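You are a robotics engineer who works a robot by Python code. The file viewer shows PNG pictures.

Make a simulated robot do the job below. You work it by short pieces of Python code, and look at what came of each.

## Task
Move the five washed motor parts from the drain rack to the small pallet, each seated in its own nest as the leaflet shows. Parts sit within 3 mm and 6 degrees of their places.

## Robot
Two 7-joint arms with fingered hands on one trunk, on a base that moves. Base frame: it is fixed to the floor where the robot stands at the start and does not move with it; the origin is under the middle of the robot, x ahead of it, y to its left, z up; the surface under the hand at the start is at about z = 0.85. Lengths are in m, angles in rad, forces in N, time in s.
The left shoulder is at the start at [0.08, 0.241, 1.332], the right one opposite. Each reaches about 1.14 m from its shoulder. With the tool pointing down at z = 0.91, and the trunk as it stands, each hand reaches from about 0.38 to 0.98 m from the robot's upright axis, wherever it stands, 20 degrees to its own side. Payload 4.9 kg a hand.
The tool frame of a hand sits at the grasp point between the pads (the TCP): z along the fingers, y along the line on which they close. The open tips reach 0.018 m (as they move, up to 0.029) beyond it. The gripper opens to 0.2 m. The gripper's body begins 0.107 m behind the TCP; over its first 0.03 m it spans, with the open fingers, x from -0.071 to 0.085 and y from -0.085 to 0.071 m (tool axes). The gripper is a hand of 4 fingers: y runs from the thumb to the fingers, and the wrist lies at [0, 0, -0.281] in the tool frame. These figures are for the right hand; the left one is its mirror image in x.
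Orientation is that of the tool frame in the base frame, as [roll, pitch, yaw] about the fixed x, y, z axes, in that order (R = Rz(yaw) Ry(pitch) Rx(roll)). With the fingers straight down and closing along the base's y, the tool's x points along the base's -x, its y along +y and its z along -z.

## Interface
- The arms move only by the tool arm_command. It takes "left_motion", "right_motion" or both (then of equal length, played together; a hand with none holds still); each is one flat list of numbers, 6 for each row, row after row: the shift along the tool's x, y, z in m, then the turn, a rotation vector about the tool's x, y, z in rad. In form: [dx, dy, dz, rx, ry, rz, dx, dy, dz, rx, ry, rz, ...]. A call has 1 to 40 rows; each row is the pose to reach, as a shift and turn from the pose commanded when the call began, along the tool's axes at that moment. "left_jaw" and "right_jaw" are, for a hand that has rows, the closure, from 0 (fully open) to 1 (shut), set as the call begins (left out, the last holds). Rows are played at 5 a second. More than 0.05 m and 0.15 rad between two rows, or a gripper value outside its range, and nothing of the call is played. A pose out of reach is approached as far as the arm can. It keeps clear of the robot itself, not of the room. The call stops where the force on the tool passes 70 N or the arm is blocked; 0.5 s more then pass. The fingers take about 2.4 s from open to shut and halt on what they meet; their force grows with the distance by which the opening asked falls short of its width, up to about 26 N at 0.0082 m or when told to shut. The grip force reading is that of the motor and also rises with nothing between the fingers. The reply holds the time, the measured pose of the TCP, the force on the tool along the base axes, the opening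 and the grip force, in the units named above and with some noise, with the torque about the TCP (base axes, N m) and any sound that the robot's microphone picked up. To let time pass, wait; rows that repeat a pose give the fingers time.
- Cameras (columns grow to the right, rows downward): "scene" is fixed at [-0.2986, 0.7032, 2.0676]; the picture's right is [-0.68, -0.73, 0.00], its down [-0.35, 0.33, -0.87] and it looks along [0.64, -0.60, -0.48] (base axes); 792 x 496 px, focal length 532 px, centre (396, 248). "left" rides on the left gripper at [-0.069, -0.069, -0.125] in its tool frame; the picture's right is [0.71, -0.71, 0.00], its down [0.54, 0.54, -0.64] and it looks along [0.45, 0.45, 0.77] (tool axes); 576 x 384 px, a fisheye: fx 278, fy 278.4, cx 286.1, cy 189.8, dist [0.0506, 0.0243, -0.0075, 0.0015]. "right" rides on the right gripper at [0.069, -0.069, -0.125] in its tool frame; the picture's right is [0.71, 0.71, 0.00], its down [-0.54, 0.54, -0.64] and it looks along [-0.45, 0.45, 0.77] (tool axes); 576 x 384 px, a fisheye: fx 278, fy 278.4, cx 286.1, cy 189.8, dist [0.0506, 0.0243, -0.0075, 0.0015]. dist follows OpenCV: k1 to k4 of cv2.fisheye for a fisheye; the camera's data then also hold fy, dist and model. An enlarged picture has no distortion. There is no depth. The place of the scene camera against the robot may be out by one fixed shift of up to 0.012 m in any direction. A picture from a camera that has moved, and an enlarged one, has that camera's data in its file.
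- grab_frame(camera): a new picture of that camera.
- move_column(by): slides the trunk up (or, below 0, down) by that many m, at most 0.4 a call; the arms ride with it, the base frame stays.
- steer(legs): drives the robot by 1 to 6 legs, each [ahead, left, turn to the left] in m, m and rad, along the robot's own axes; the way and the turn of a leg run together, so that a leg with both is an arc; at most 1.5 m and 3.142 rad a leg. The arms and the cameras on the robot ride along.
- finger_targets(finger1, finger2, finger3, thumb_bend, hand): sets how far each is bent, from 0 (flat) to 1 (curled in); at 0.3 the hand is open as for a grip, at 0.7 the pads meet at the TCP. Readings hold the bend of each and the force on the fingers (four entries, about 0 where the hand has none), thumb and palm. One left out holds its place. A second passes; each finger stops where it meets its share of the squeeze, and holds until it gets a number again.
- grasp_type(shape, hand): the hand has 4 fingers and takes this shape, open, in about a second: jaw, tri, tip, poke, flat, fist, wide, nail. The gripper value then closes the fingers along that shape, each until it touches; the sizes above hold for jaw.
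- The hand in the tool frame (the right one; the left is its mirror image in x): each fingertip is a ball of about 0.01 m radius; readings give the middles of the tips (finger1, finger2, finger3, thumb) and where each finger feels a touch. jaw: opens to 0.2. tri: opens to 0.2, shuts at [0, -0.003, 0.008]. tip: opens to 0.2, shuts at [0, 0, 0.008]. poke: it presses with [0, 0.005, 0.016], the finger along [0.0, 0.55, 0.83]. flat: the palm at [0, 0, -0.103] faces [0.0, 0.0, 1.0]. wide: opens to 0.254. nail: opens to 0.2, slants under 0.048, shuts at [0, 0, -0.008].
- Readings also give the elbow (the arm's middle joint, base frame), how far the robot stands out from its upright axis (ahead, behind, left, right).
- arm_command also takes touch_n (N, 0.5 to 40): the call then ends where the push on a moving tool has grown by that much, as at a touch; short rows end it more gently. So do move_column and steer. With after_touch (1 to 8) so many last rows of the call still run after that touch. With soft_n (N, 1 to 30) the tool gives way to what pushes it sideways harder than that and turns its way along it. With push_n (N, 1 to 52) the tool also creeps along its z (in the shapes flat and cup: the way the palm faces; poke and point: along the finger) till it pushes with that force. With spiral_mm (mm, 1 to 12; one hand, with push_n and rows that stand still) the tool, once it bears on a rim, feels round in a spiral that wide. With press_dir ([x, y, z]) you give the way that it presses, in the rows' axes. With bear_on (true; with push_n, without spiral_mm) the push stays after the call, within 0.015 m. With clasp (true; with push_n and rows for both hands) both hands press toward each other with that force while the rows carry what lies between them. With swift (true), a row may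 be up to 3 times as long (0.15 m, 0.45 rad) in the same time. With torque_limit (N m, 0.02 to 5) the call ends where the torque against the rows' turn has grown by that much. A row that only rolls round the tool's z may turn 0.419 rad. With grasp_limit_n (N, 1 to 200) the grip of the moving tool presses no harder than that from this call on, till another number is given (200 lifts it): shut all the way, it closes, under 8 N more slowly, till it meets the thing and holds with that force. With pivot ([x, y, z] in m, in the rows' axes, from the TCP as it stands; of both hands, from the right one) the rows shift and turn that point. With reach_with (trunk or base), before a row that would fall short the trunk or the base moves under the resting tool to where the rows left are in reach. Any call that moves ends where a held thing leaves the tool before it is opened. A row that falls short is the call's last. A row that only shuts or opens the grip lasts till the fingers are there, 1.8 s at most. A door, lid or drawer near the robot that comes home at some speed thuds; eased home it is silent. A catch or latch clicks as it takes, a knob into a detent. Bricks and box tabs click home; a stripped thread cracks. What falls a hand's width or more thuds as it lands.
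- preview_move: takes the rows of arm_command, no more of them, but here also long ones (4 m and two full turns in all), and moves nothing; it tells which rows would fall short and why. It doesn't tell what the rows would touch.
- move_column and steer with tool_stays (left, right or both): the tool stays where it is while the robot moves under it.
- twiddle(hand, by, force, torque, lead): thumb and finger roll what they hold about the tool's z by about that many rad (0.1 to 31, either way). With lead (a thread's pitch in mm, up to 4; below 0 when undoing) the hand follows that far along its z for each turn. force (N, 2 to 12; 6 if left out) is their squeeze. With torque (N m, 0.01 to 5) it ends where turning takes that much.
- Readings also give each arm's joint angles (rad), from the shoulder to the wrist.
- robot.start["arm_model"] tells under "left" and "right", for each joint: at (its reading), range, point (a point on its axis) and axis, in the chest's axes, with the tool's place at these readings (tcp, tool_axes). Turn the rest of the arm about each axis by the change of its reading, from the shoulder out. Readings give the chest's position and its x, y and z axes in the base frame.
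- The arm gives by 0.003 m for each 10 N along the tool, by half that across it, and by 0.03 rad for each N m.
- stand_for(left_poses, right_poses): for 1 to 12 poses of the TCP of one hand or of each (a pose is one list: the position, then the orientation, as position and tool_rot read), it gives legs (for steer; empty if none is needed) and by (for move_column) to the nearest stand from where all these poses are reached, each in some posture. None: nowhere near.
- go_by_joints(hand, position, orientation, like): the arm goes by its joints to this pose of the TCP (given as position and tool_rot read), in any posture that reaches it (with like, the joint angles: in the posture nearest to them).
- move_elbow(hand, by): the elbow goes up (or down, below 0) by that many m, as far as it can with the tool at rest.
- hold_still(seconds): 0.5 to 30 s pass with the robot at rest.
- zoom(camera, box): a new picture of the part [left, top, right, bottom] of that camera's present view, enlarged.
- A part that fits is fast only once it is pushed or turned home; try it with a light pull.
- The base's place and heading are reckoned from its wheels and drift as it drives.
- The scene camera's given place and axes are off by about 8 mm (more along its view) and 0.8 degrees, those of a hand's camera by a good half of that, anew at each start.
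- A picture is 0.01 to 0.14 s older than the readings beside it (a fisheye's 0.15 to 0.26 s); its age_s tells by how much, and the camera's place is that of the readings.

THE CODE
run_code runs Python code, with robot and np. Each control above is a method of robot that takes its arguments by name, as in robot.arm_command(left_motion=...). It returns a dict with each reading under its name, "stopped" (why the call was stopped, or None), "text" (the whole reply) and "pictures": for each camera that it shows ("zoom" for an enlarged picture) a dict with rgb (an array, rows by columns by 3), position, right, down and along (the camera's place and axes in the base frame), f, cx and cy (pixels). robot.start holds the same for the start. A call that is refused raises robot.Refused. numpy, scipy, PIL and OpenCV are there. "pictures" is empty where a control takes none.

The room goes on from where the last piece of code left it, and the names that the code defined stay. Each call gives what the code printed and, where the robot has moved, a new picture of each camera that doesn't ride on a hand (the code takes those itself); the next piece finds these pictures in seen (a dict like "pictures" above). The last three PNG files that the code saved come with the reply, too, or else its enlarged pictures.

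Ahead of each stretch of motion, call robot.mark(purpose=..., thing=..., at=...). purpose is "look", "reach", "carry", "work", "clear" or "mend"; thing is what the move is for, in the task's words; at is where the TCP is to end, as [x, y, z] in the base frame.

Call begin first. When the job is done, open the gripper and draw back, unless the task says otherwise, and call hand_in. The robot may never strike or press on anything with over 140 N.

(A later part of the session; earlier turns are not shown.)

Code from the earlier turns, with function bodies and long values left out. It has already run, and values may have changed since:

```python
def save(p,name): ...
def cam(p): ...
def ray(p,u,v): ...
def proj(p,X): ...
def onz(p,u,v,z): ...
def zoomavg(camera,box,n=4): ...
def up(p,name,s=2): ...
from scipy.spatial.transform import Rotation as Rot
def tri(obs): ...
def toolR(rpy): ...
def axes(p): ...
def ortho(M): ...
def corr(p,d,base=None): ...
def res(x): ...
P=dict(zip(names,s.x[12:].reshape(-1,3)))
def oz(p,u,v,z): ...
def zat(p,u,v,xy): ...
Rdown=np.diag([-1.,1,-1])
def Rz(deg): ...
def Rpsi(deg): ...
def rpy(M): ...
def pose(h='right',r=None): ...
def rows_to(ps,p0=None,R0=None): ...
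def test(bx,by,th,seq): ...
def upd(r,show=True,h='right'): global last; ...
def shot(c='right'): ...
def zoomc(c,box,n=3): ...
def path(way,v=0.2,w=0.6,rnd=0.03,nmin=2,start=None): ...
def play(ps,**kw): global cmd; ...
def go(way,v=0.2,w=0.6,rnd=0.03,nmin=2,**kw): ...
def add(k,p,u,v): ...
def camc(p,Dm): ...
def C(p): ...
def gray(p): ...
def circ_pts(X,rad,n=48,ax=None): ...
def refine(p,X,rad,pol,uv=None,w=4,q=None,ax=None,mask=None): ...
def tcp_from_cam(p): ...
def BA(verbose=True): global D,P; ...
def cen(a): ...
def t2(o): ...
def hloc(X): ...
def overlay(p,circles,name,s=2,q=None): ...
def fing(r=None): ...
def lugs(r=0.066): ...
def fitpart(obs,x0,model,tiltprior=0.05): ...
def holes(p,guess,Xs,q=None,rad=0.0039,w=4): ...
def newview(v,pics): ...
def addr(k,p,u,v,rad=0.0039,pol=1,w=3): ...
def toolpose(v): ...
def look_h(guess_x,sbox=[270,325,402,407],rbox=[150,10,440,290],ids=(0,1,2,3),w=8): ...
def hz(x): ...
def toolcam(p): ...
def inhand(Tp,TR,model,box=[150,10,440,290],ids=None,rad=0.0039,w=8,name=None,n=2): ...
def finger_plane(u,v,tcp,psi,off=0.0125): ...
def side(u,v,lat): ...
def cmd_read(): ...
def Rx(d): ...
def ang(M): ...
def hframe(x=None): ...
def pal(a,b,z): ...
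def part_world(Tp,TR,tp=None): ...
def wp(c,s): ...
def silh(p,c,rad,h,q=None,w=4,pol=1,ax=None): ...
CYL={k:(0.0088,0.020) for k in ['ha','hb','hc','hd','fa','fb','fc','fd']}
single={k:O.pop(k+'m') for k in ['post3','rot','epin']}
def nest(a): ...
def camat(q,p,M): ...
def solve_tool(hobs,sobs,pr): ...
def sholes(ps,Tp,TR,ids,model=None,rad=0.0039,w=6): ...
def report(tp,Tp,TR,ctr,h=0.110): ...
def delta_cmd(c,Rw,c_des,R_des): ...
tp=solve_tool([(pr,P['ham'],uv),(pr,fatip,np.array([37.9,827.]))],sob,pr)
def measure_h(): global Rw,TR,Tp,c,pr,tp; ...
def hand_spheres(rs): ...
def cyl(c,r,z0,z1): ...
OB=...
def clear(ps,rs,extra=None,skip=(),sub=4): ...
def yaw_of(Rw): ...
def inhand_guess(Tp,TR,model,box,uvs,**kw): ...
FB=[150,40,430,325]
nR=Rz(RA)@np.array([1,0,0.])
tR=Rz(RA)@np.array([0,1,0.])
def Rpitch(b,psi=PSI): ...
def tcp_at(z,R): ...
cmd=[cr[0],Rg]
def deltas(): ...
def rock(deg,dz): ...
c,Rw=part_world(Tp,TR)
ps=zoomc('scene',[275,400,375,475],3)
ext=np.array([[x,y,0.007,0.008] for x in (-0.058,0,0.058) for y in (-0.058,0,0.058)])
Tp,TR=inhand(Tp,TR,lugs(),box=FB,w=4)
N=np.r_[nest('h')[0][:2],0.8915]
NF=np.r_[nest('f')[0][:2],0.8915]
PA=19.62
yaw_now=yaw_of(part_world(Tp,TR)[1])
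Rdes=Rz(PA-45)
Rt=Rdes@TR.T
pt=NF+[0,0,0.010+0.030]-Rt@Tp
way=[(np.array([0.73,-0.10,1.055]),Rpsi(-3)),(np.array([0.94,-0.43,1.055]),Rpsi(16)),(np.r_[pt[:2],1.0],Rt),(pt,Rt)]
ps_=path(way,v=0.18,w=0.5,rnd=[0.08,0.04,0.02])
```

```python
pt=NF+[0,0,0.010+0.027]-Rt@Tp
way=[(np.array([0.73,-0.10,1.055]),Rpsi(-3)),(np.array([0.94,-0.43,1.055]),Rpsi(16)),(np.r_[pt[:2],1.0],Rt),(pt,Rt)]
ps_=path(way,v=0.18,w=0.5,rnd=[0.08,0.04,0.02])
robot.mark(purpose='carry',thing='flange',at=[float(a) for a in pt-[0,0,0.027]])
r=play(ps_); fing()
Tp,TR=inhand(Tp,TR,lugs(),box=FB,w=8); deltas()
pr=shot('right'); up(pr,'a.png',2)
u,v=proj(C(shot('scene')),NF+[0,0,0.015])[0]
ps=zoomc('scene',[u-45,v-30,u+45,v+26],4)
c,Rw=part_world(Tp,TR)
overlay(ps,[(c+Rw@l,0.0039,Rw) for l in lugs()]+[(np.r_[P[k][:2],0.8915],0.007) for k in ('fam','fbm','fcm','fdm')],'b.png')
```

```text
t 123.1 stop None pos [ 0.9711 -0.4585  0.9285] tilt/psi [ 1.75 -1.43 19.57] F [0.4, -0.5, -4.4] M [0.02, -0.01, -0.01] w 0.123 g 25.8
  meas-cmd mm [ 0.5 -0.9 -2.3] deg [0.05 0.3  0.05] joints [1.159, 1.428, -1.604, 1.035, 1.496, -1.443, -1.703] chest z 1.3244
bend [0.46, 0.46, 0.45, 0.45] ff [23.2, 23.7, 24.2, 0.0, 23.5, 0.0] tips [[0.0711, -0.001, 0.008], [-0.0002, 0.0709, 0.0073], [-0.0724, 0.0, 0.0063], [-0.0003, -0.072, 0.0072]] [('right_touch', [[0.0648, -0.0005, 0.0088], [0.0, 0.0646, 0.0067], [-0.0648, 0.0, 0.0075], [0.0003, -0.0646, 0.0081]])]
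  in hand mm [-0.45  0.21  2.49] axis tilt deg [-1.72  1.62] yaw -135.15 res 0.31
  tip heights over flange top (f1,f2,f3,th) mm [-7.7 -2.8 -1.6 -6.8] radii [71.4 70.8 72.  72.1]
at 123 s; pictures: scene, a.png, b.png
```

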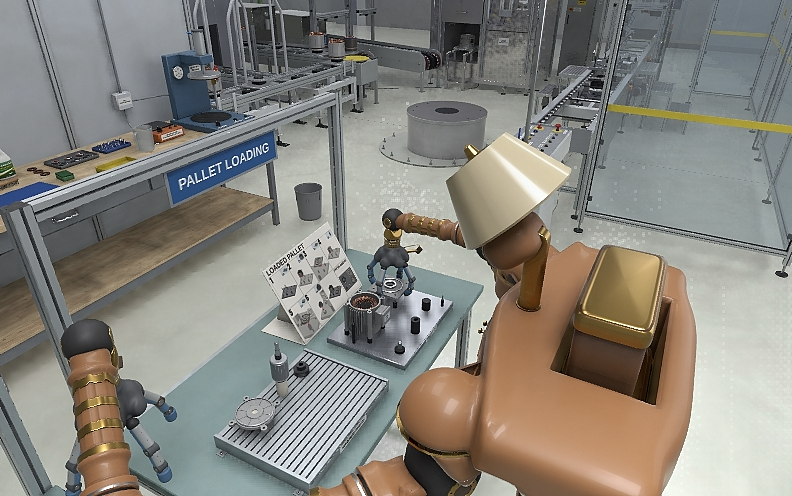

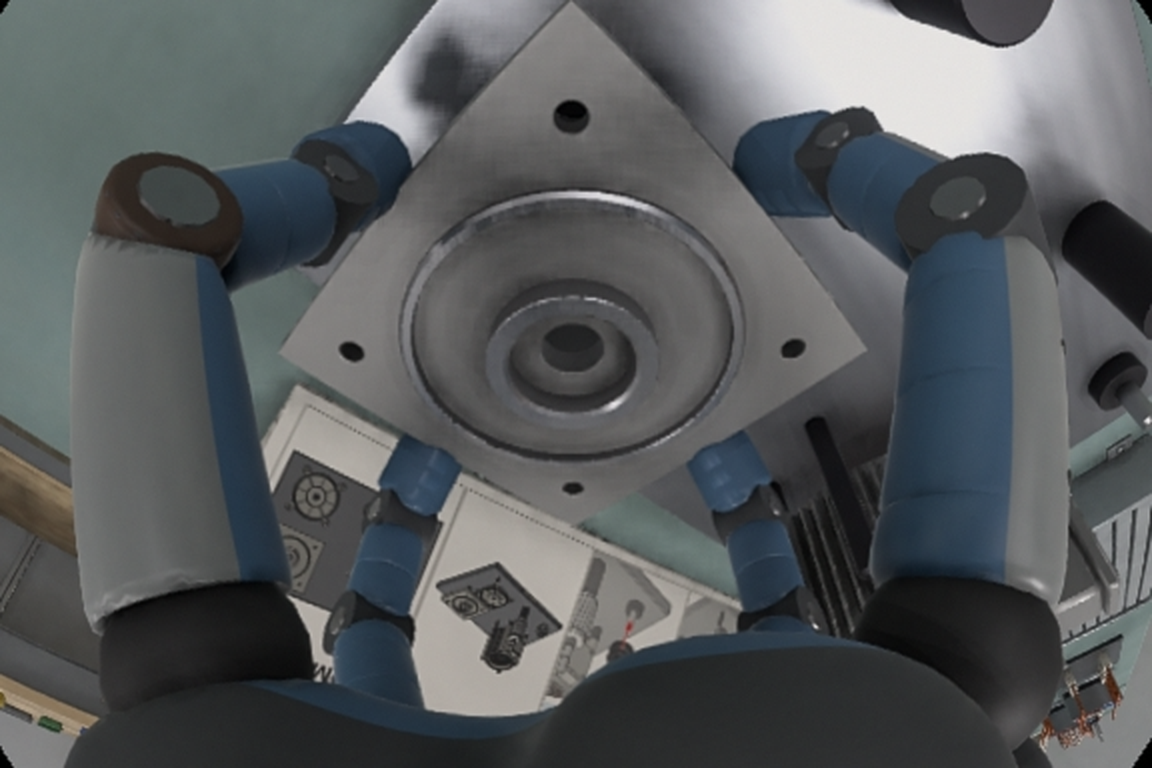

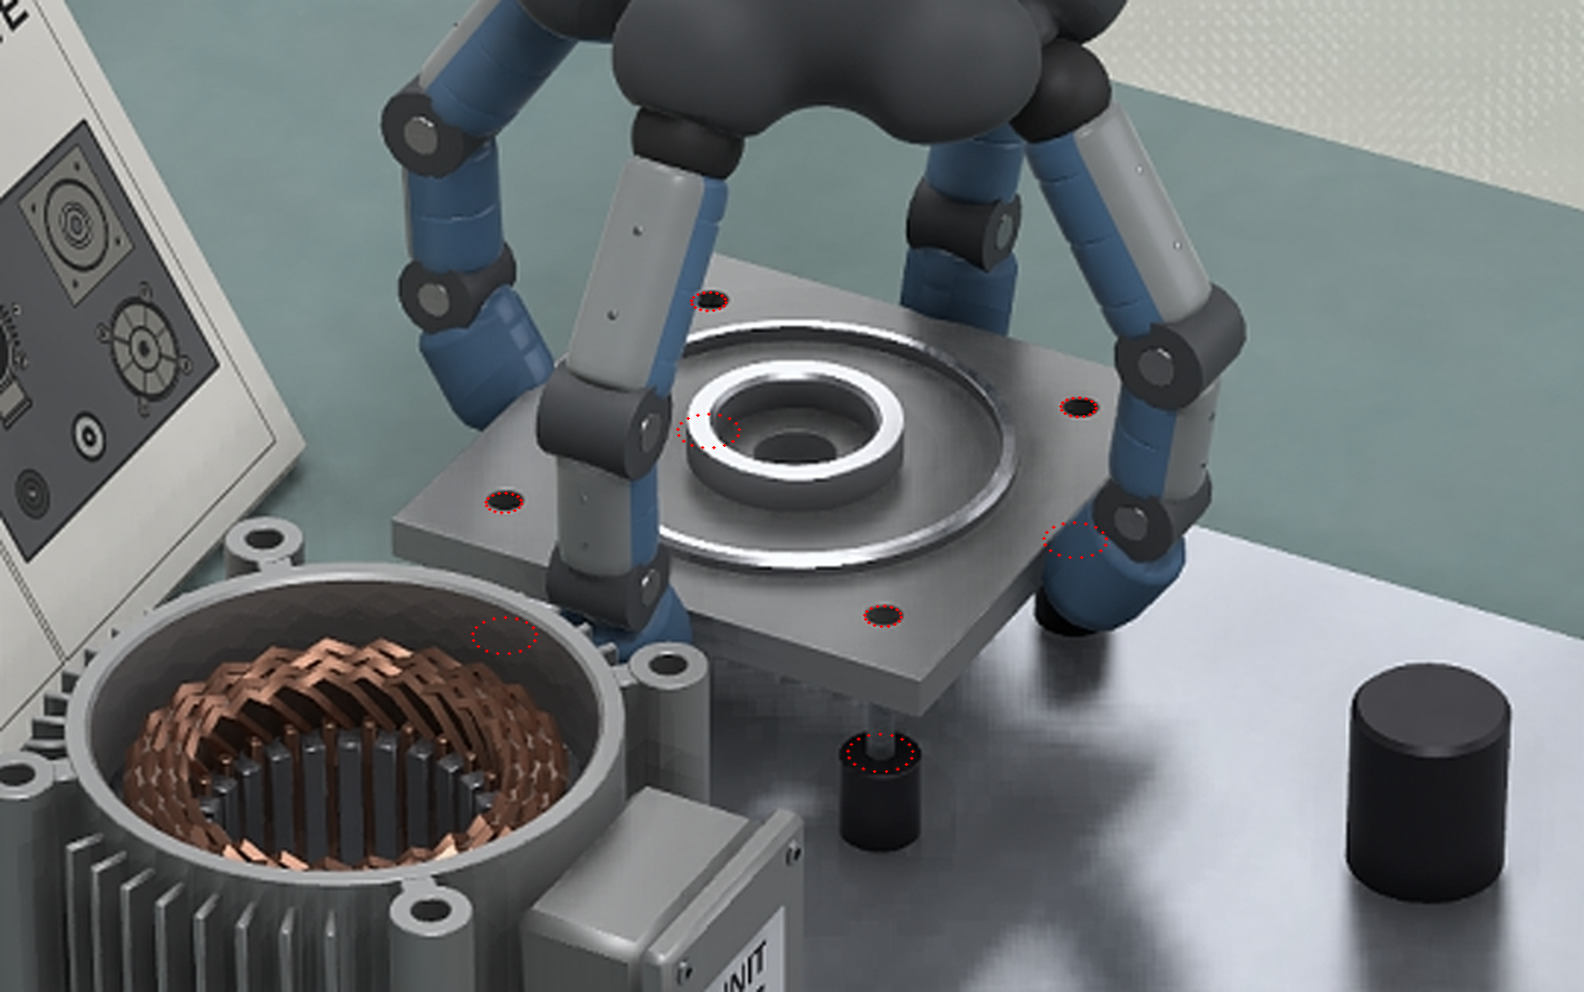

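```python
print(CYL); print(single); print({k:np.round(v,4) for k,v in P.items()})
for k,(p_,u_,v_) in (single.items() if isinstance(single,dict) else []):
    print(k,oz(p_,u_,v_,0.8717+CYL[k[:-1] if k not in CYL else k][1]/2))
sobs=sholes(ps,Tp,TR,[0,1,2,3])
tp=solve_tool([],sobs,pr); c,Rw=report(tp,Tp,TR,NF,h=0.010)
```

```text
': 427.7, 'cy': -158.3, 'age_s': 0.028, 'rgb': array([[[202, 199, 195],
        [199, 196, 192],
        [200, 197, 192],
        ...,
        [ 71,  63,  53],
        [ 69,  57,  46],
        [ 63,  47,  36]],

       [[199, 196, 192],
        [200, 197, 192],
        [199, 196, 192],
        ...,
        [ 73,  66,  57],
        [ 75,  64,  55],
        [ 61,  46,  36]],

       [[199, 197, 192],
        [199, 197, 192],
        [199, 197, 192],
        ...,
        [ 74,  68,  60],
        [ 92,  82,  75],
        [ 62,  49,  41]],

       ...,

       [[162, 164, 163],
        [162, 164, 164],
        [163, 164, 165],
        ...,
        [147, 104,  70],
        [147, 104,  71],
        [145, 102,  69]],

       [[190, 190, 190],
        [182, 184, 184],
        [173, 175, 175],
        ...,
        [147, 104,  70],
        [146, 103,  69],
        [147, 103,  70]],

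       [[  0,   0,   0],
        [ 74,  76,  76],
        [107, 109, 109],
        ...,
        [146, 103,  70],
        [147, 103,  69],
        [148, 104,  70]]], shape=(496, 792, 3), dtype=uint8), 'cam': 'scene', 'g': array([[197.5087, 196.3543, 195.9467, ...,  62.2912,  57.7018,  50.9117],
       [196.324 , 196.126 , 195.9593, ...,  65.5311,  62.6426,  52.7591],
       [196.0284, 196.0272, 195.9759, ...,  69.2228,  70.0138,  58.5869],
       ...,
       [166.866 , 166.4645, 165.5656, ..., 106.906 , 106.4912, 105.92  ],
       [146.1626, 153.647 , 158.7287, ..., 106.8275, 106.4933, 106.4894],
       [ 55.4775,  92.6012, 125.2011, ..., 106.5254, 106.5135, 106.9705]], shape=(496, 792))}, np.float64(639.2537560779925), np.float64(339.4391191486709))], 'rot': [({'position': array([-0.2986,  0.7032,  2.0676]), 'right': array([-0.6829, -0.7305,  0.    ]), 'down': array([-0.3542,  0.3311, -0.8746]), 'along': array([ 0.6389, -0.5972, -0.4849]), 'f': 2807.3, 'cx': 427.7, 'cy': -158.3, 'age_s': 0.028, 'rgb': array([[[202, 199, 195],
        [199, 196, 192],
        [200, 197, 192],
        ...,
        [ 71,  63,  53],
        [ 69,  57,  46],
        [ 63,  47,  36]],

       [[199, 196, 192],
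        [200, 197, 192],
        [199, 196, 192],
        ...,
        [ 73,  66,  57],
        [ 75,  64,  55],
        [ 61,  46,  36]],

       [[199, 197, 192],
        [199, 197, 192],
        [199, 197, 192],
        ...,
        [ 74,  68,  60],
        [ 92,  82,  75],
        [ 62,  49,  41]],

       ...,

       [[162, 164, 163],
        [162, 164, 164],
        [163, 164, 165],
        ...,
        [147, 104,  70],
        [147, 104,  71],
        [145, 102,  69]],

       [[190, 190, 190],
        [182, 184, 184],
        [173, 175, 175],
        ...,
        [147, 104,  70],
        [146, 103,  69],
        [147, 103,  70]],

       [[  0,   0,   0],
        [ 74,  76,  76],
        [107, 109, 109],
        ...,
        [146, 103,  70],
        [147, 103,  69],
        [148, 104,  70]]], shape=(496, 792, 3), dtype=uint8), 'cam': 'scene', 'g': array([[197.5087, 196.3543, 195.9467, ...,  62.2912,  57.7018,  50.9117],
       [196.324 , 196.126 , 195.9593, ...,  65.5311,  62.6426,  52.7591],
       [196.0284, 196.0272, 195.9759, ...,  69.2228,  70.0138,  58.5869],
       ...,
       [166.866 , 166.4645, 165.5656, ..., 106.906 , 106.4912, 105.92  ],
       [146.1626, 153.647 , 158.7287, ..., 106.8275, 106.4933, 106.4894],
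       [ 55.4775,  92.6012, 125.2011, ..., 106.5254, 106.5135, 106.9705]], shape=(496, 792))}, np.float64(1059.9594312316553), np.float64(501.42775920002873))], 'epin': [({'position': array([-0.2986,  0.7032,  2.0676]), 'right': array([-0.6829, -0.7305,  0.    ]), 'down': array([-0.3542,  0.3311, -0.8746]), 'along': array([ 0.6389, -0.5972, -0.4849]), 'f': 2807.3, 'cx': 427.7, 'cy': -158.3, 'age_s': 0.028, 'rgb': array([[[202, 199, 195],
        [199, 196, 192],
        [200, 197, 192],
        ...,
        [ 71,  63,  53],
        [ 69,  57,  46],
        [ 63,  47,  36]],

       [[199, 196, 192],
        [200, 197, 192],
        [199, 196, 192],
        ...,
        [ 73,  66,  57],
        [ 75,  64,  55],
        [ 61,  46,  36]],

       [[199, 197, 192],
        [199, 197, 192],
        [199, 197, 192],
        ...,
        [ 74,  68,  60],
        [ 92,  82,  75],
        [ 62,  49,  41]],

       ...,

       [[162, 164, 163],
        [162, 164, 164],
        [163, 164, 165],
        ...,
        [147, 104,  70],
        [147, 104,  71],
        [145, 102,  69]],

       [[190, 190, 190],
        [182, 184, 184],
        [173, 175, 175],
        ...,
        [147, 104,  70],
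        [146, 103,  69],
        [147, 103,  70]],

       [[  0,   0,   0],
        [ 74,  76,  76],
        [107, 109, 109],
        ...,
        [146, 103,  70],
        [147, 103,  69],
        [148, 104,  70]]], shape=(496, 792, 3), dtype=uint8), 'cam': 'scene', 'g': array([[197.5087, 196.3543, 195.9467, ...,  62.2912,  57.7018,  50.9117],
       [196.324 , 196.126 , 195.9593, ...,  65.5311,  62.6426,  52.7591],
       [196.0284, 196.0272, 195.9759, ...,  69.2228,  70.0138,  58.5869],
       ...,
       [166.866 , 166.4645, 165.5656, ..., 106.906 , 106.4912, 105.92  ],
       [146.1626, 153.647 , 158.7287, ..., 106.8275, 106.4933, 106.4894],
       [ 55.4775,  92.6012, 125.2011, ..., 106.5254, 106.5135, 106.9705]], shape=(496, 792))}, np.float64(1344.114106768979), np.float64(262.04540761825746))]}
{'H1': array([0.7699, 0.0069, 0.9995]), 'H2': array([ 0.7056, -0.0609,  0.9995]), 'H3': array([0.6377, 0.0033, 0.9995]), 'H4': array([0.702 , 0.0712, 0.9995]), 'F1': array([0.7193, 0.1392, 0.8996]), 'F2': array([0.6276, 0.1219, 0.8996]), 'F3': array([0.6104, 0.2137, 0.8996]), 'F4': array([0.7021, 0.2309, 0.8996]), 'E1': array([0.8078, 0.2482, 0.9311]), 'E2': array([0.7327, 0.1924, 0.9311]), 'E3': array([0.6771, 0.2674, 0.9311]), 'Rtop': array([0.7957, 0.1383, 1.0827]), 'Ptop': array([0.8317, 0.0463, 0.9217]), 'pulpin': array([ 0.7122, -0.2683,  0.9117]), 'hb': array([ 0.8481, -0.3123,  0.8916]), 'hd': array([ 0.9041, -0.1927,  0.8916]), 'ha_tip': array([ 0.8155, -0.2242,  0.9083]), 'hc_tip': array([ 0.934 , -0.2808,  0.9083]), 'post1': array([ 0.8505, -0.1803,  0.9567]), 'post2': array([ 0.9472, -0.2263,  0.9567]), 'fb': array([ 0.9425, -0.5172,  0.8916]), 'fc_tip': array([ 1.0281, -0.4864,  0.9076]), 'epost': array([ 0.8244, -0.51  ,  0.911 ]), 'c1': array([ 0.6476, -0.2299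,  0.8713]), 'c2': array([ 0.9329, -0.1274,  0.8712]), 'c3': array([ 1.0706, -0.5179,  0.8713]), 'ha': array([ 0.8164, -0.2239,  0.8916]), 'hc': array([ 0.9363, -0.2812,  0.8916]), 'fa': array([ 0.9099, -0.4294,  0.892 ]), 'fc': array([ 1.0284, -0.4857,  0.892 ]), 'fd': array([ 0.997 , -0.3978,  0.892 ]), 'post3': array([ 0.9   , -0.3233,  0.957 ]), 'epin_base': array([ 0.7948, -0.5701,  0.871 ]), 'rot_base': array([ 0.7508, -0.3819,  0.871 ]), 'epost_base': array([ 0.8226, -0.5098,  0.871 ]), 'pul_base': array([ 0.7096, -0.2676,  0.871 ]), 'c4': array([ 0.785 , -0.6194,  0.871 ]), 'E4': array([0.752 , 0.3231, 0.9311]), 'rot': array([ 0.7518, -0.3814,  0.927 ]), 'epin': array([ 0.7961, -0.5699,  0.8985]), 'pul': array([ 0.7101, -0.2672,  0.885 ]), 'ham': array([ 0.8168, -0.2237,  0.8815]), 'hbm': array([ 0.8483, -0.3117,  0.8815]), 'hcm': array([ 0.9362, -0.2803,  0.8815]), 'hdm': array([ 0.9048, -0.1924,  0.8815]), 'fam': array([ 0.9112, -0.429 ,  0.8815]), 'fbm': array([ 0.9426, -0.517 ,  0.8815]), 'fcm': array([ 1.0305, -0.4855,  0.8815]), 'fdm': array([ 0.9992, -0.3977,  0.8815]), 'post1m': array([ 0.8509, -0.1804,  0.9133]), 'post2m': array([ 0.9481, -0.2266,  0.9133]), 'post3m': array([ 0.9016, -0.3238,  0.9132]), 'rotm': array([ 0.752 , -0.3809,  0.8992]), 'epostm': array([ 0.8247, -0.5092,  0.8912]), 'epinm': array([ 0.7959, -0.5693,  0.8852]), 'pulm': array([ 0.7121, -0.2681,  0.8777])}
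Traceback (most recent call last):
  File "code79", line 2, in <module>
    for k,(p_,u_,v_) in (single.items() if isinstance(single,dict) else []):
          ^^^^^^^^^^
ValueError: not enough values to unpack (expected 3, got 1)
at 123 s; pictures: none, as the robot has not moved
```

```python
print(CYL)
for k,l in single.items():
    p_,u_,v_=l[0]; P[k+'m']=oz(p_,u_,v_,0.8717+CYL[k][1]/2); print(k,P[k+'m'])
sobs=sholes(ps,Tp,TR,[0,1,2,3])
tp=solve_tool([],sobs,pr); c,Rw=report(tp,Tp,TR,NF,h=0.010)
q=camat(toolcam(pr),*tp)
circ=[]
for k in ('epost','rot','post3','pul','epin'):
    r_,h_=CYL[k]; circ+=[(np.r_[P[k+'m'][:2],0.8717],r_),(np.r_[P[k+'m'][:2],0.8717+h_],r_)]
overlay(pr,circ,'a.png',q=q)
pz=zoomc('right',[430,0,576,200],3); qz=camat(toolcam(pz),*tp); overlay(pz,circ,'b.png',q=qz)
```

```text
{'ha': (0.0088, 0.02), 'hb': (0.0088, 0.02), 'hc': (0.0088, 0.02), 'hd': (0.0088, 0.02), 'fa': (0.0088, 0.02), 'fb': (0.0088, 0.02), 'fc': (0.0088, 0.02), 'fd': (0.0088, 0.02), 'post1': (0.0059, 0.083), 'post2': (0.0059, 0.083), 'post3': (0.0059, 0.083), 'rot': (0.0167, 0.055), 'epost': (0.017, 0.039), 'epin': (0.0058, 0.027), 'pul': (0.0177, 0.012)}
post3 [ 0.9021 -0.3237  0.9132]
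rot [ 0.7525 -0.3812  0.8992]
epin [ 0.7969 -0.5695  0.8852]
  tool fit: shift mm [ 1.1  1.5 -0.5] rot deg [-0.03  0.07 -0.05] sd [0.61 0.56 0.54] [0.08 0.08 0.08] res [-1.   0.   0.1 -0.4  0.3 -0.   0.5  0.3]
  bottom (a,b,z) mm [-0.11 -1.02 24.9 ] lean deg [ 0.14 -0.19] yaw -45.0
at 123 s; pictures: a.png, b.png
```

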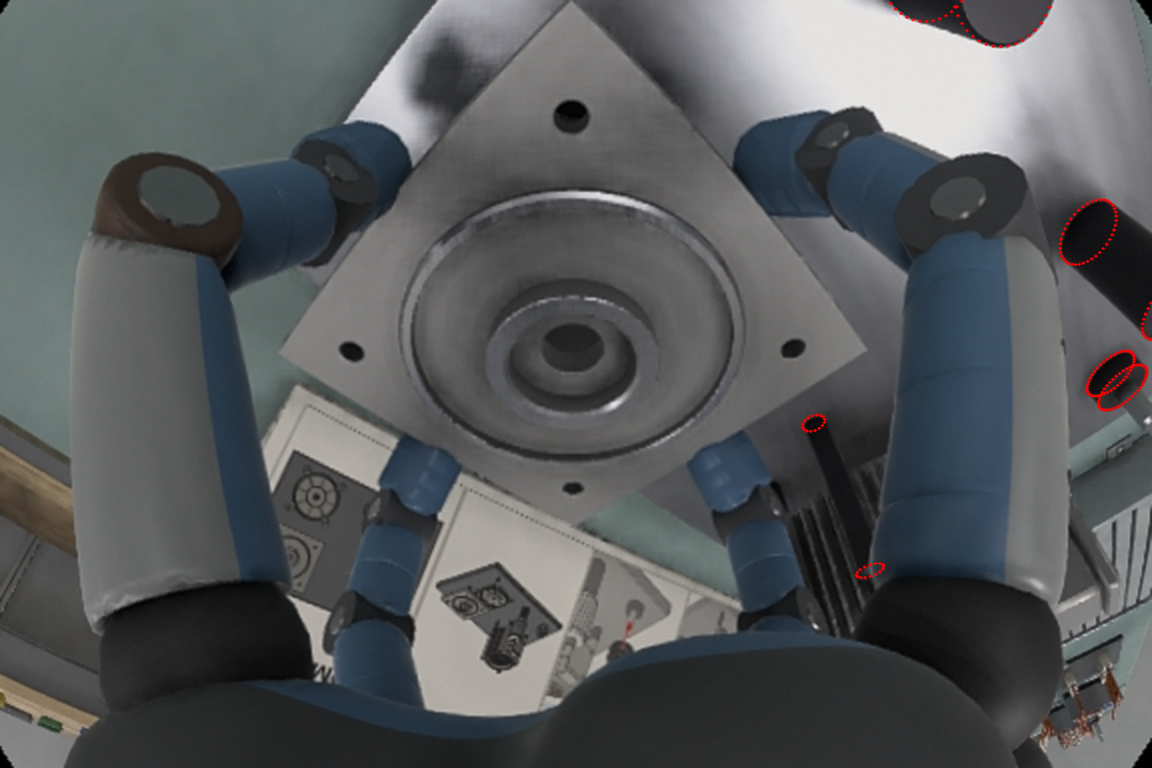

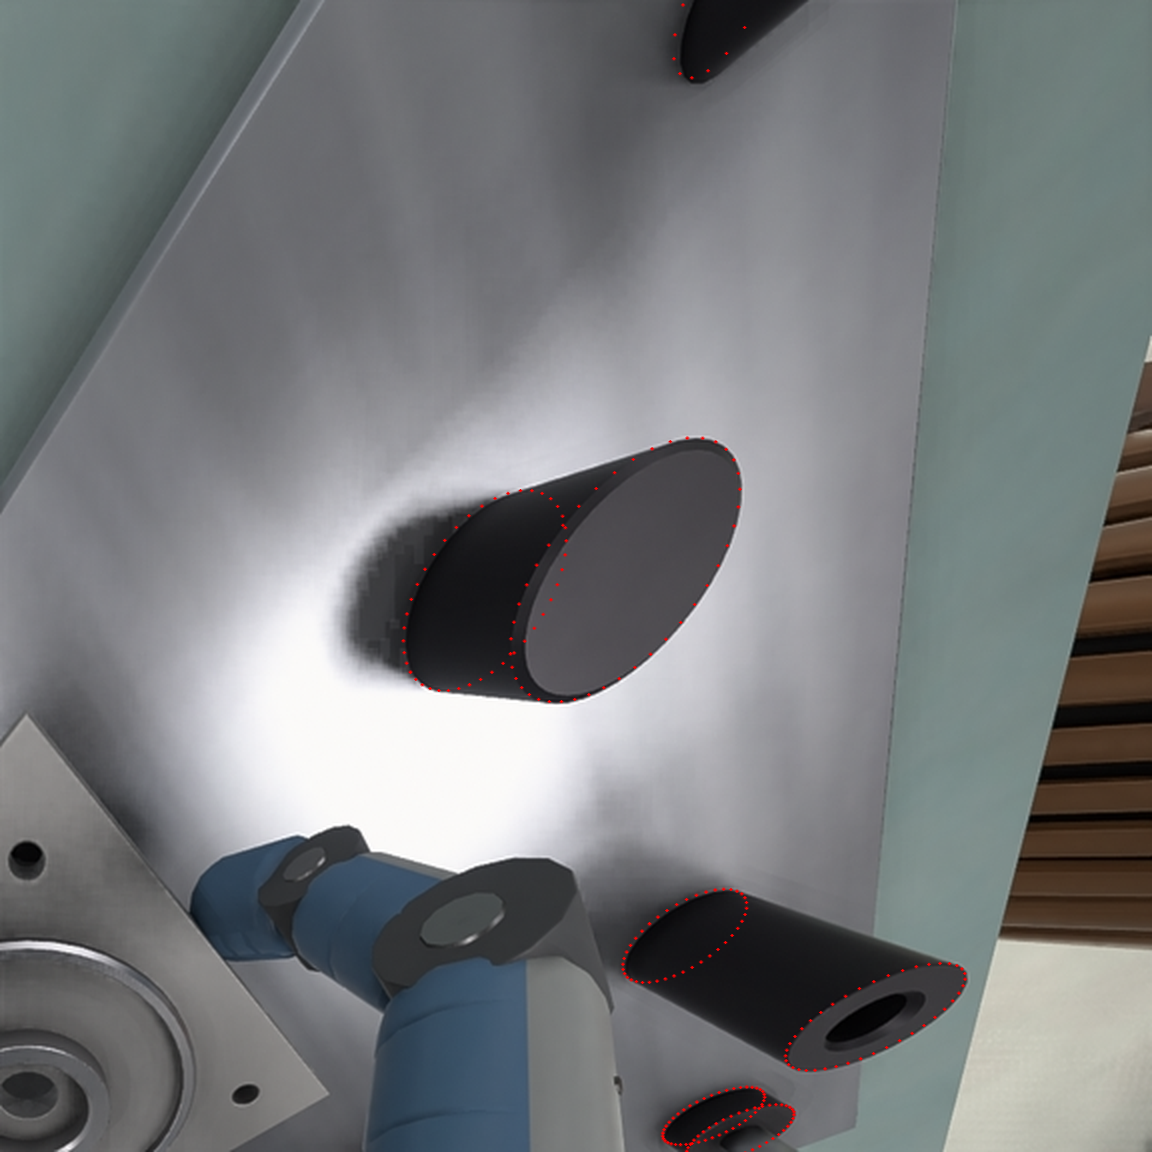

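```python
p1,R1=delta_cmd(c,Rw,np.r_[NF[:2],c[2]],Rz(PA-45))
print(p1-cmd[0])
dzs=[0.001,0.003,0.006,0.009,0.012,0.016,0.020,0.023,0.025,0.027,0.029,0.031]
ps_=[(p1-[0,0,d],R1) for d in dzs]
r=play(ps_,touch_n=7); fing()
cr=cmd_read(); print(cr[0],p1); cmd=[cr[0],R1] if r['stopped'] else cmd
Tp,TR=inhand(Tp,TR,lugs(),box=FB,w=4,name='a.png')
pr=shot('right'); ps=zoomc('scene',[u-45,v-30,u+45,v+26],4)
overlay(ps,[(NF+[0,0,0.010]+Rz(PA-45)@l,0.0039) for l in lugs()],'b.png')
```

```text
[-0.0003  0.001  -0.    ]
t 126.0 stop stopped in row 12 (right hand): the force on the tool changed by as much as was asked; the commanded pose now lies on the row's line, as far along as the tool got pos [ 0.97   -0.4593  0.904 ] tilt/psi [ 1.52 -1.6  19.46] F [-0.3, 1.3, -2.9] M [-0.07, 0.08, 0.01] w 0.1231 g 26.2
STOPPED; cmd not updated
  meas-cmd mm [ -0.6  -1.7 -26.8] deg [-0.11  0.06 -0.07] joints [1.155, 1.393, -1.606, 1.023, 1.466, -1.419, -1.707] chest z 1.3243
bend [0.46, 0.46, 0.45, 0.45] ff [23.5, 24.2, 24.4, 0.0, 22.8, 0.0] tips [[0.0711, -0.0002, 0.0079], [-0.0002, 0.0709, 0.0073], [-0.0724, 0.0, 0.0063], [-0.0003, -0.072, 0.0072]] [('right_touch', [[0.0646, -0.0001, 0.008], [0.0001, 0.0649, 0.0073], [-0.0648, -0.0005, 0.007], [0.0002, -0.0648, 0.0079]])]
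[ 0.9696 -0.4574  0.9037] [ 0.9703 -0.4566  0.9308]
  in hand mm [-0.34  0.42  2.3 ] axis tilt deg [-1.81  1.72] yaw -135.23 res 0.17
at 126 s; pictures: scene, a.png, b.png
```

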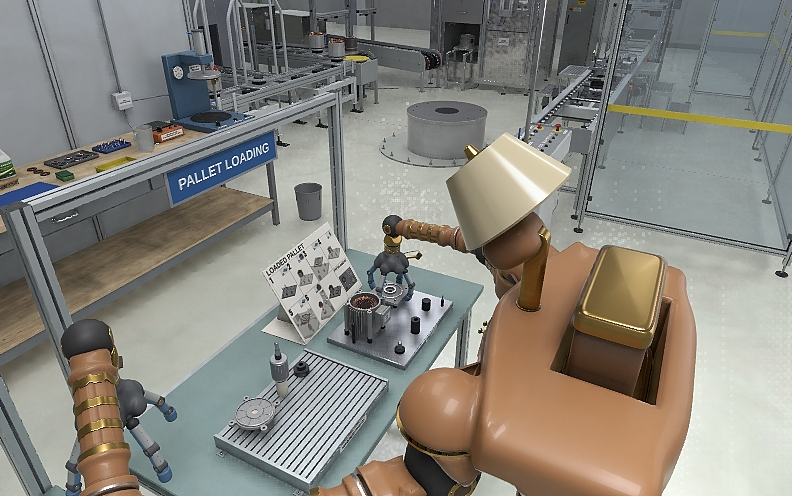

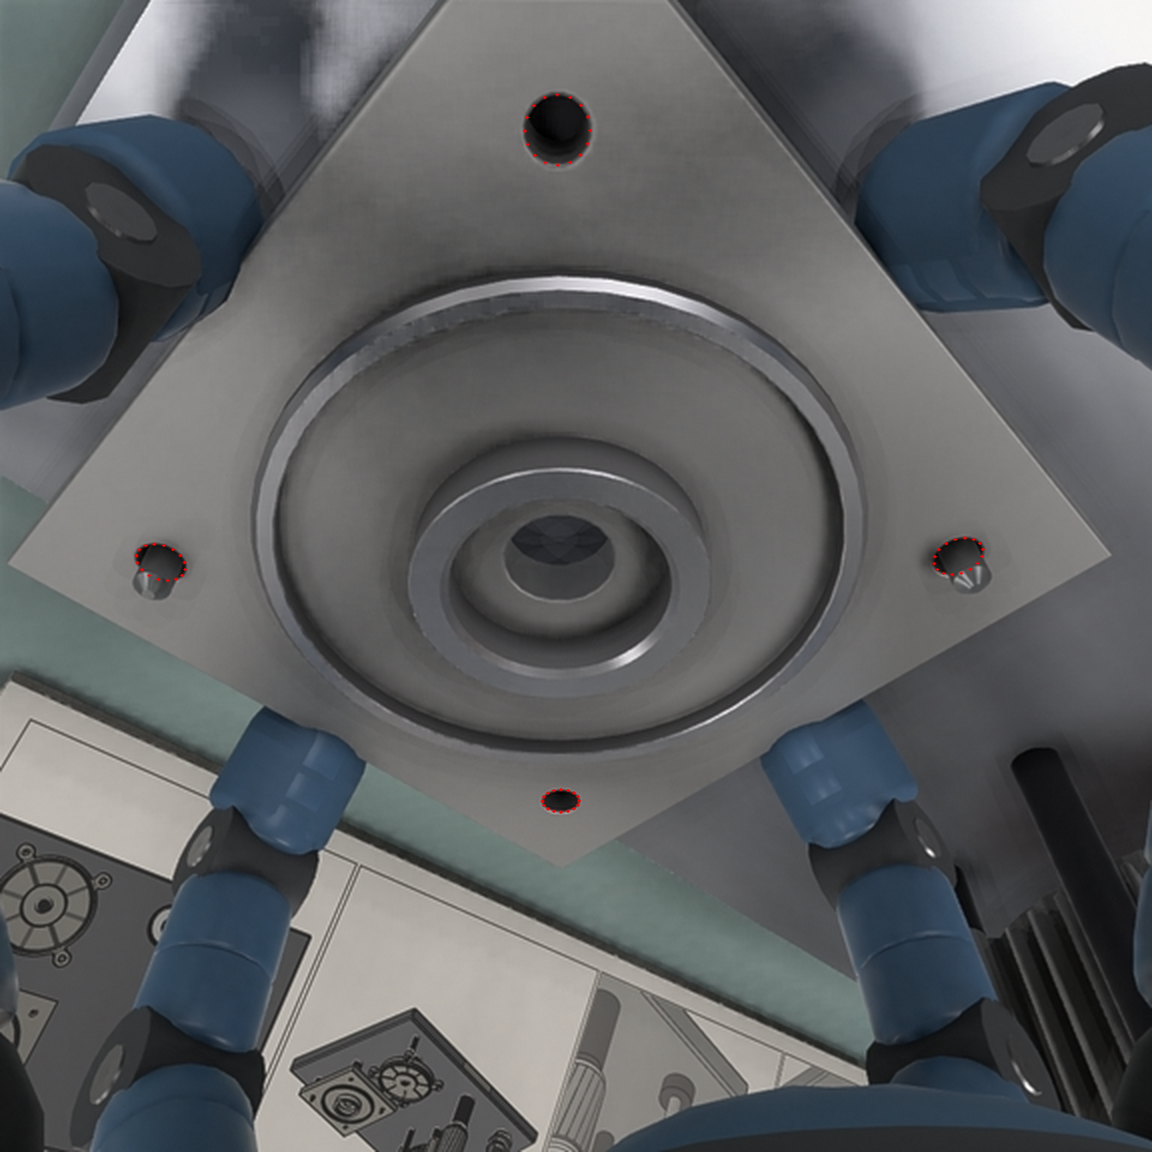

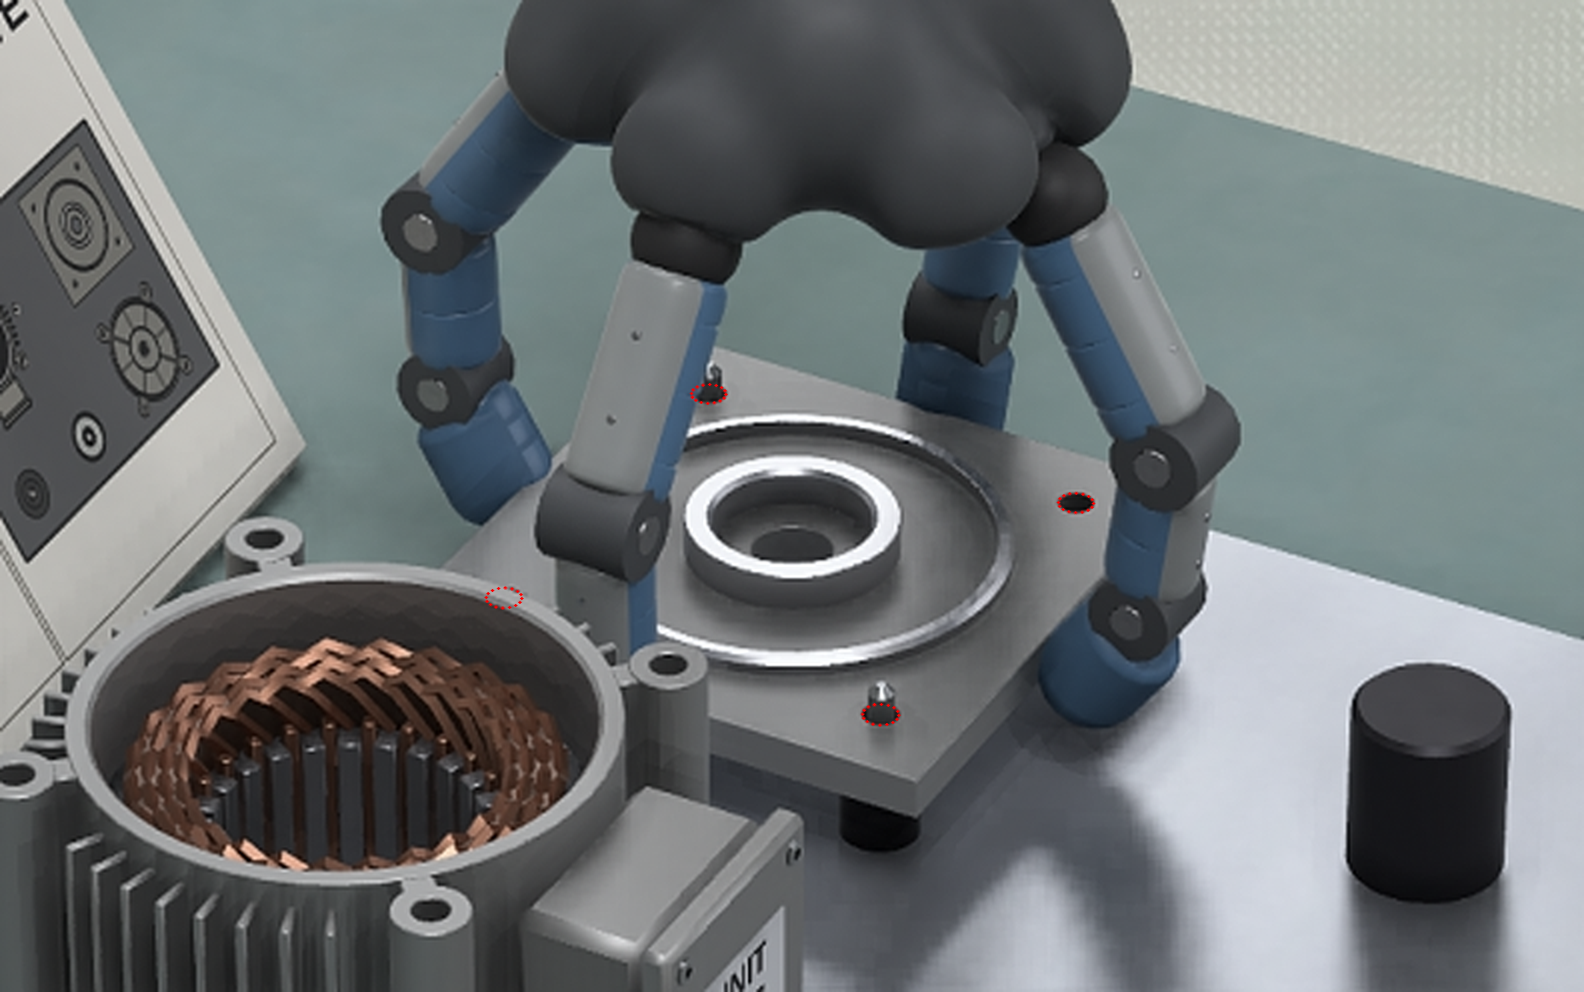

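```python
def circ_ob(c,pts,z0,z1): return [[c[0]+x,c[1]+y,r_,z0,z1] for x,y,r_ in pts]
OB['flange']=[[NF[0],NF[1],0.065,0.89,0.903],[NF[0],NF[1],0.024,0.89,0.911]]+[[*(NF+Rz(PA-45)@l)[:2],0.018,0.89,0.909] for l in lugs()]
RO=np.array([0.7959,0.1385]); pA=cmd[0].copy(); RA_=cmd[1]
way=[(pA+[0,0,0.11],Rpsi(19.5)),(np.array([0.90,-0.27,1.10]),Rpsi(18)),(np.r_[RO+[0.004,-0.03],1.135],Rpsi(10)),(np.r_[RO,1.10],Rpsi(10)),(np.r_[RO,1.035],Rpsi(10))]
full=path(way,v=0.22,w=0.6,rnd=[0.04,0.08,0.02,0.02]); print(len(full),[round(p[2],3) for p,_ in full[:7]])
clear(full[:4],0.083); 
sv=cmd; cmd=list(full[2]); clear(full[3:],0.083); clear(full[3:],0.052); cmd=sv
print(robot.preview_move(right_motion=rows_to(full,*cmd))['text'][:200])
```

```text
22 [np.float64(0.911), np.float64(0.932), np.float64(0.968), np.float64(1.009), np.float64(1.033), np.float64(1.05), np.float64(1.067)]
  clear mm {'epost': (33, 0), 'flange': (4, 0)}
  clear mm {'rotor': (28, 13), 'housing': (25, 2)}
  clear mm {'rotor': (13, 18), 'housing': (37, 3)}
every row is in reach
right fingertips at the last pose, as now bent (base frame): [[0.727, 0.126, 1.028], [0.785, 0.209, 1.03], [0.868, 0.151, 1.029], [0.809, 0.068, 1.028]]
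at 126 s; pictures: scene
```

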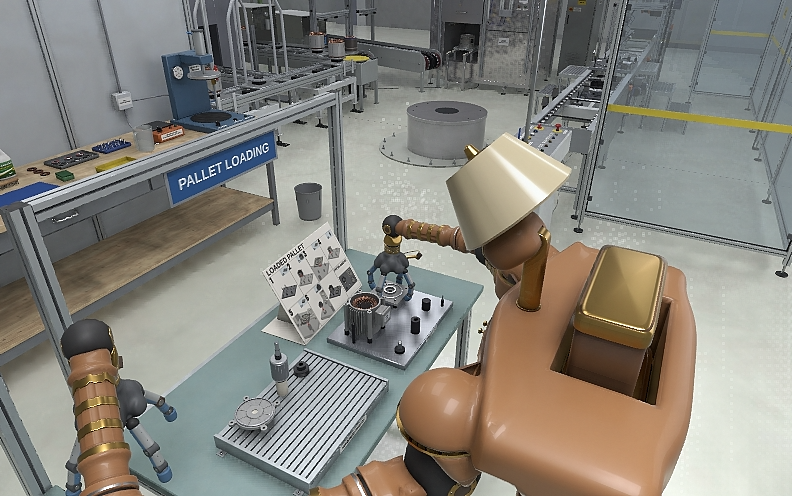

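```python
robot.mark(purpose='clear',thing='flange',at=[float(a) for a in pA+[0,0,0.11]])
r=play([(pA,RA_)]*3+full[:1],right_jaw=0.27)
robot.mark(purpose='reach',thing='rotor',at=[float(RO[0]),float(RO[1]),1.006])
if r['stopped'] is None and r['right_width']>0.138:
    r=play(full[1:]); fing()
pr=shot('right'); up(pr,'a.png',2)
pp=zoomc('scene',[324,262,456,356],3); overlay(pp,[(NF+[0,0,0.010]+Rz(PA-45)@l,0.0039) for l in lugs()],'b.png')
ps=zoomc('scene',[230,320,340,420],3); up(ps,'c.png',2)
```

```text
t 129.0 stop None pos [ 0.9708 -0.4573  0.9111] tilt/psi [ 1.7  -1.78 19.51] F [0.0, 0.1, 0.5] M [0.03, 0.03, -0.02] w 0.1454 g 0.1
  meas-cmd mm [1.2 0.1 0.3] deg [ 0.37  0.06 -0.  ] joints [1.161, 1.398, -1.597, 1.035, 1.466, -1.428, -1.702] chest z 1.3236
t 134.1 stop None pos [0.7964 0.1392 1.035 ] tilt/psi [0.09 0.11 9.77] F [0.3, -0.1, 1.0] M [-0.01, 0.01, -0.01] w 0.1454 g 0.1
  meas-cmd mm [0.5 0.7 0. ] deg [ 0.07  0.13 -0.23] joints [0.522, 1.562, -1.571, 1.567, 1.56, -1.564, -0.368] chest z 1.3254
bend [0.41, 0.41, 0.41, 0.41] ff [0.0, 0.0, 0.1, 0.0, 0.0, 0.0] tips [[0.083, 0.0001, 0.0078], [-0.0003, 0.083, 0.0083], [-0.0831, -0.0005, 0.0081], [0.0005, -0.0825, 0.0082]] []
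at 134 s; pictures: scene, a.png, b.png, c.png
```

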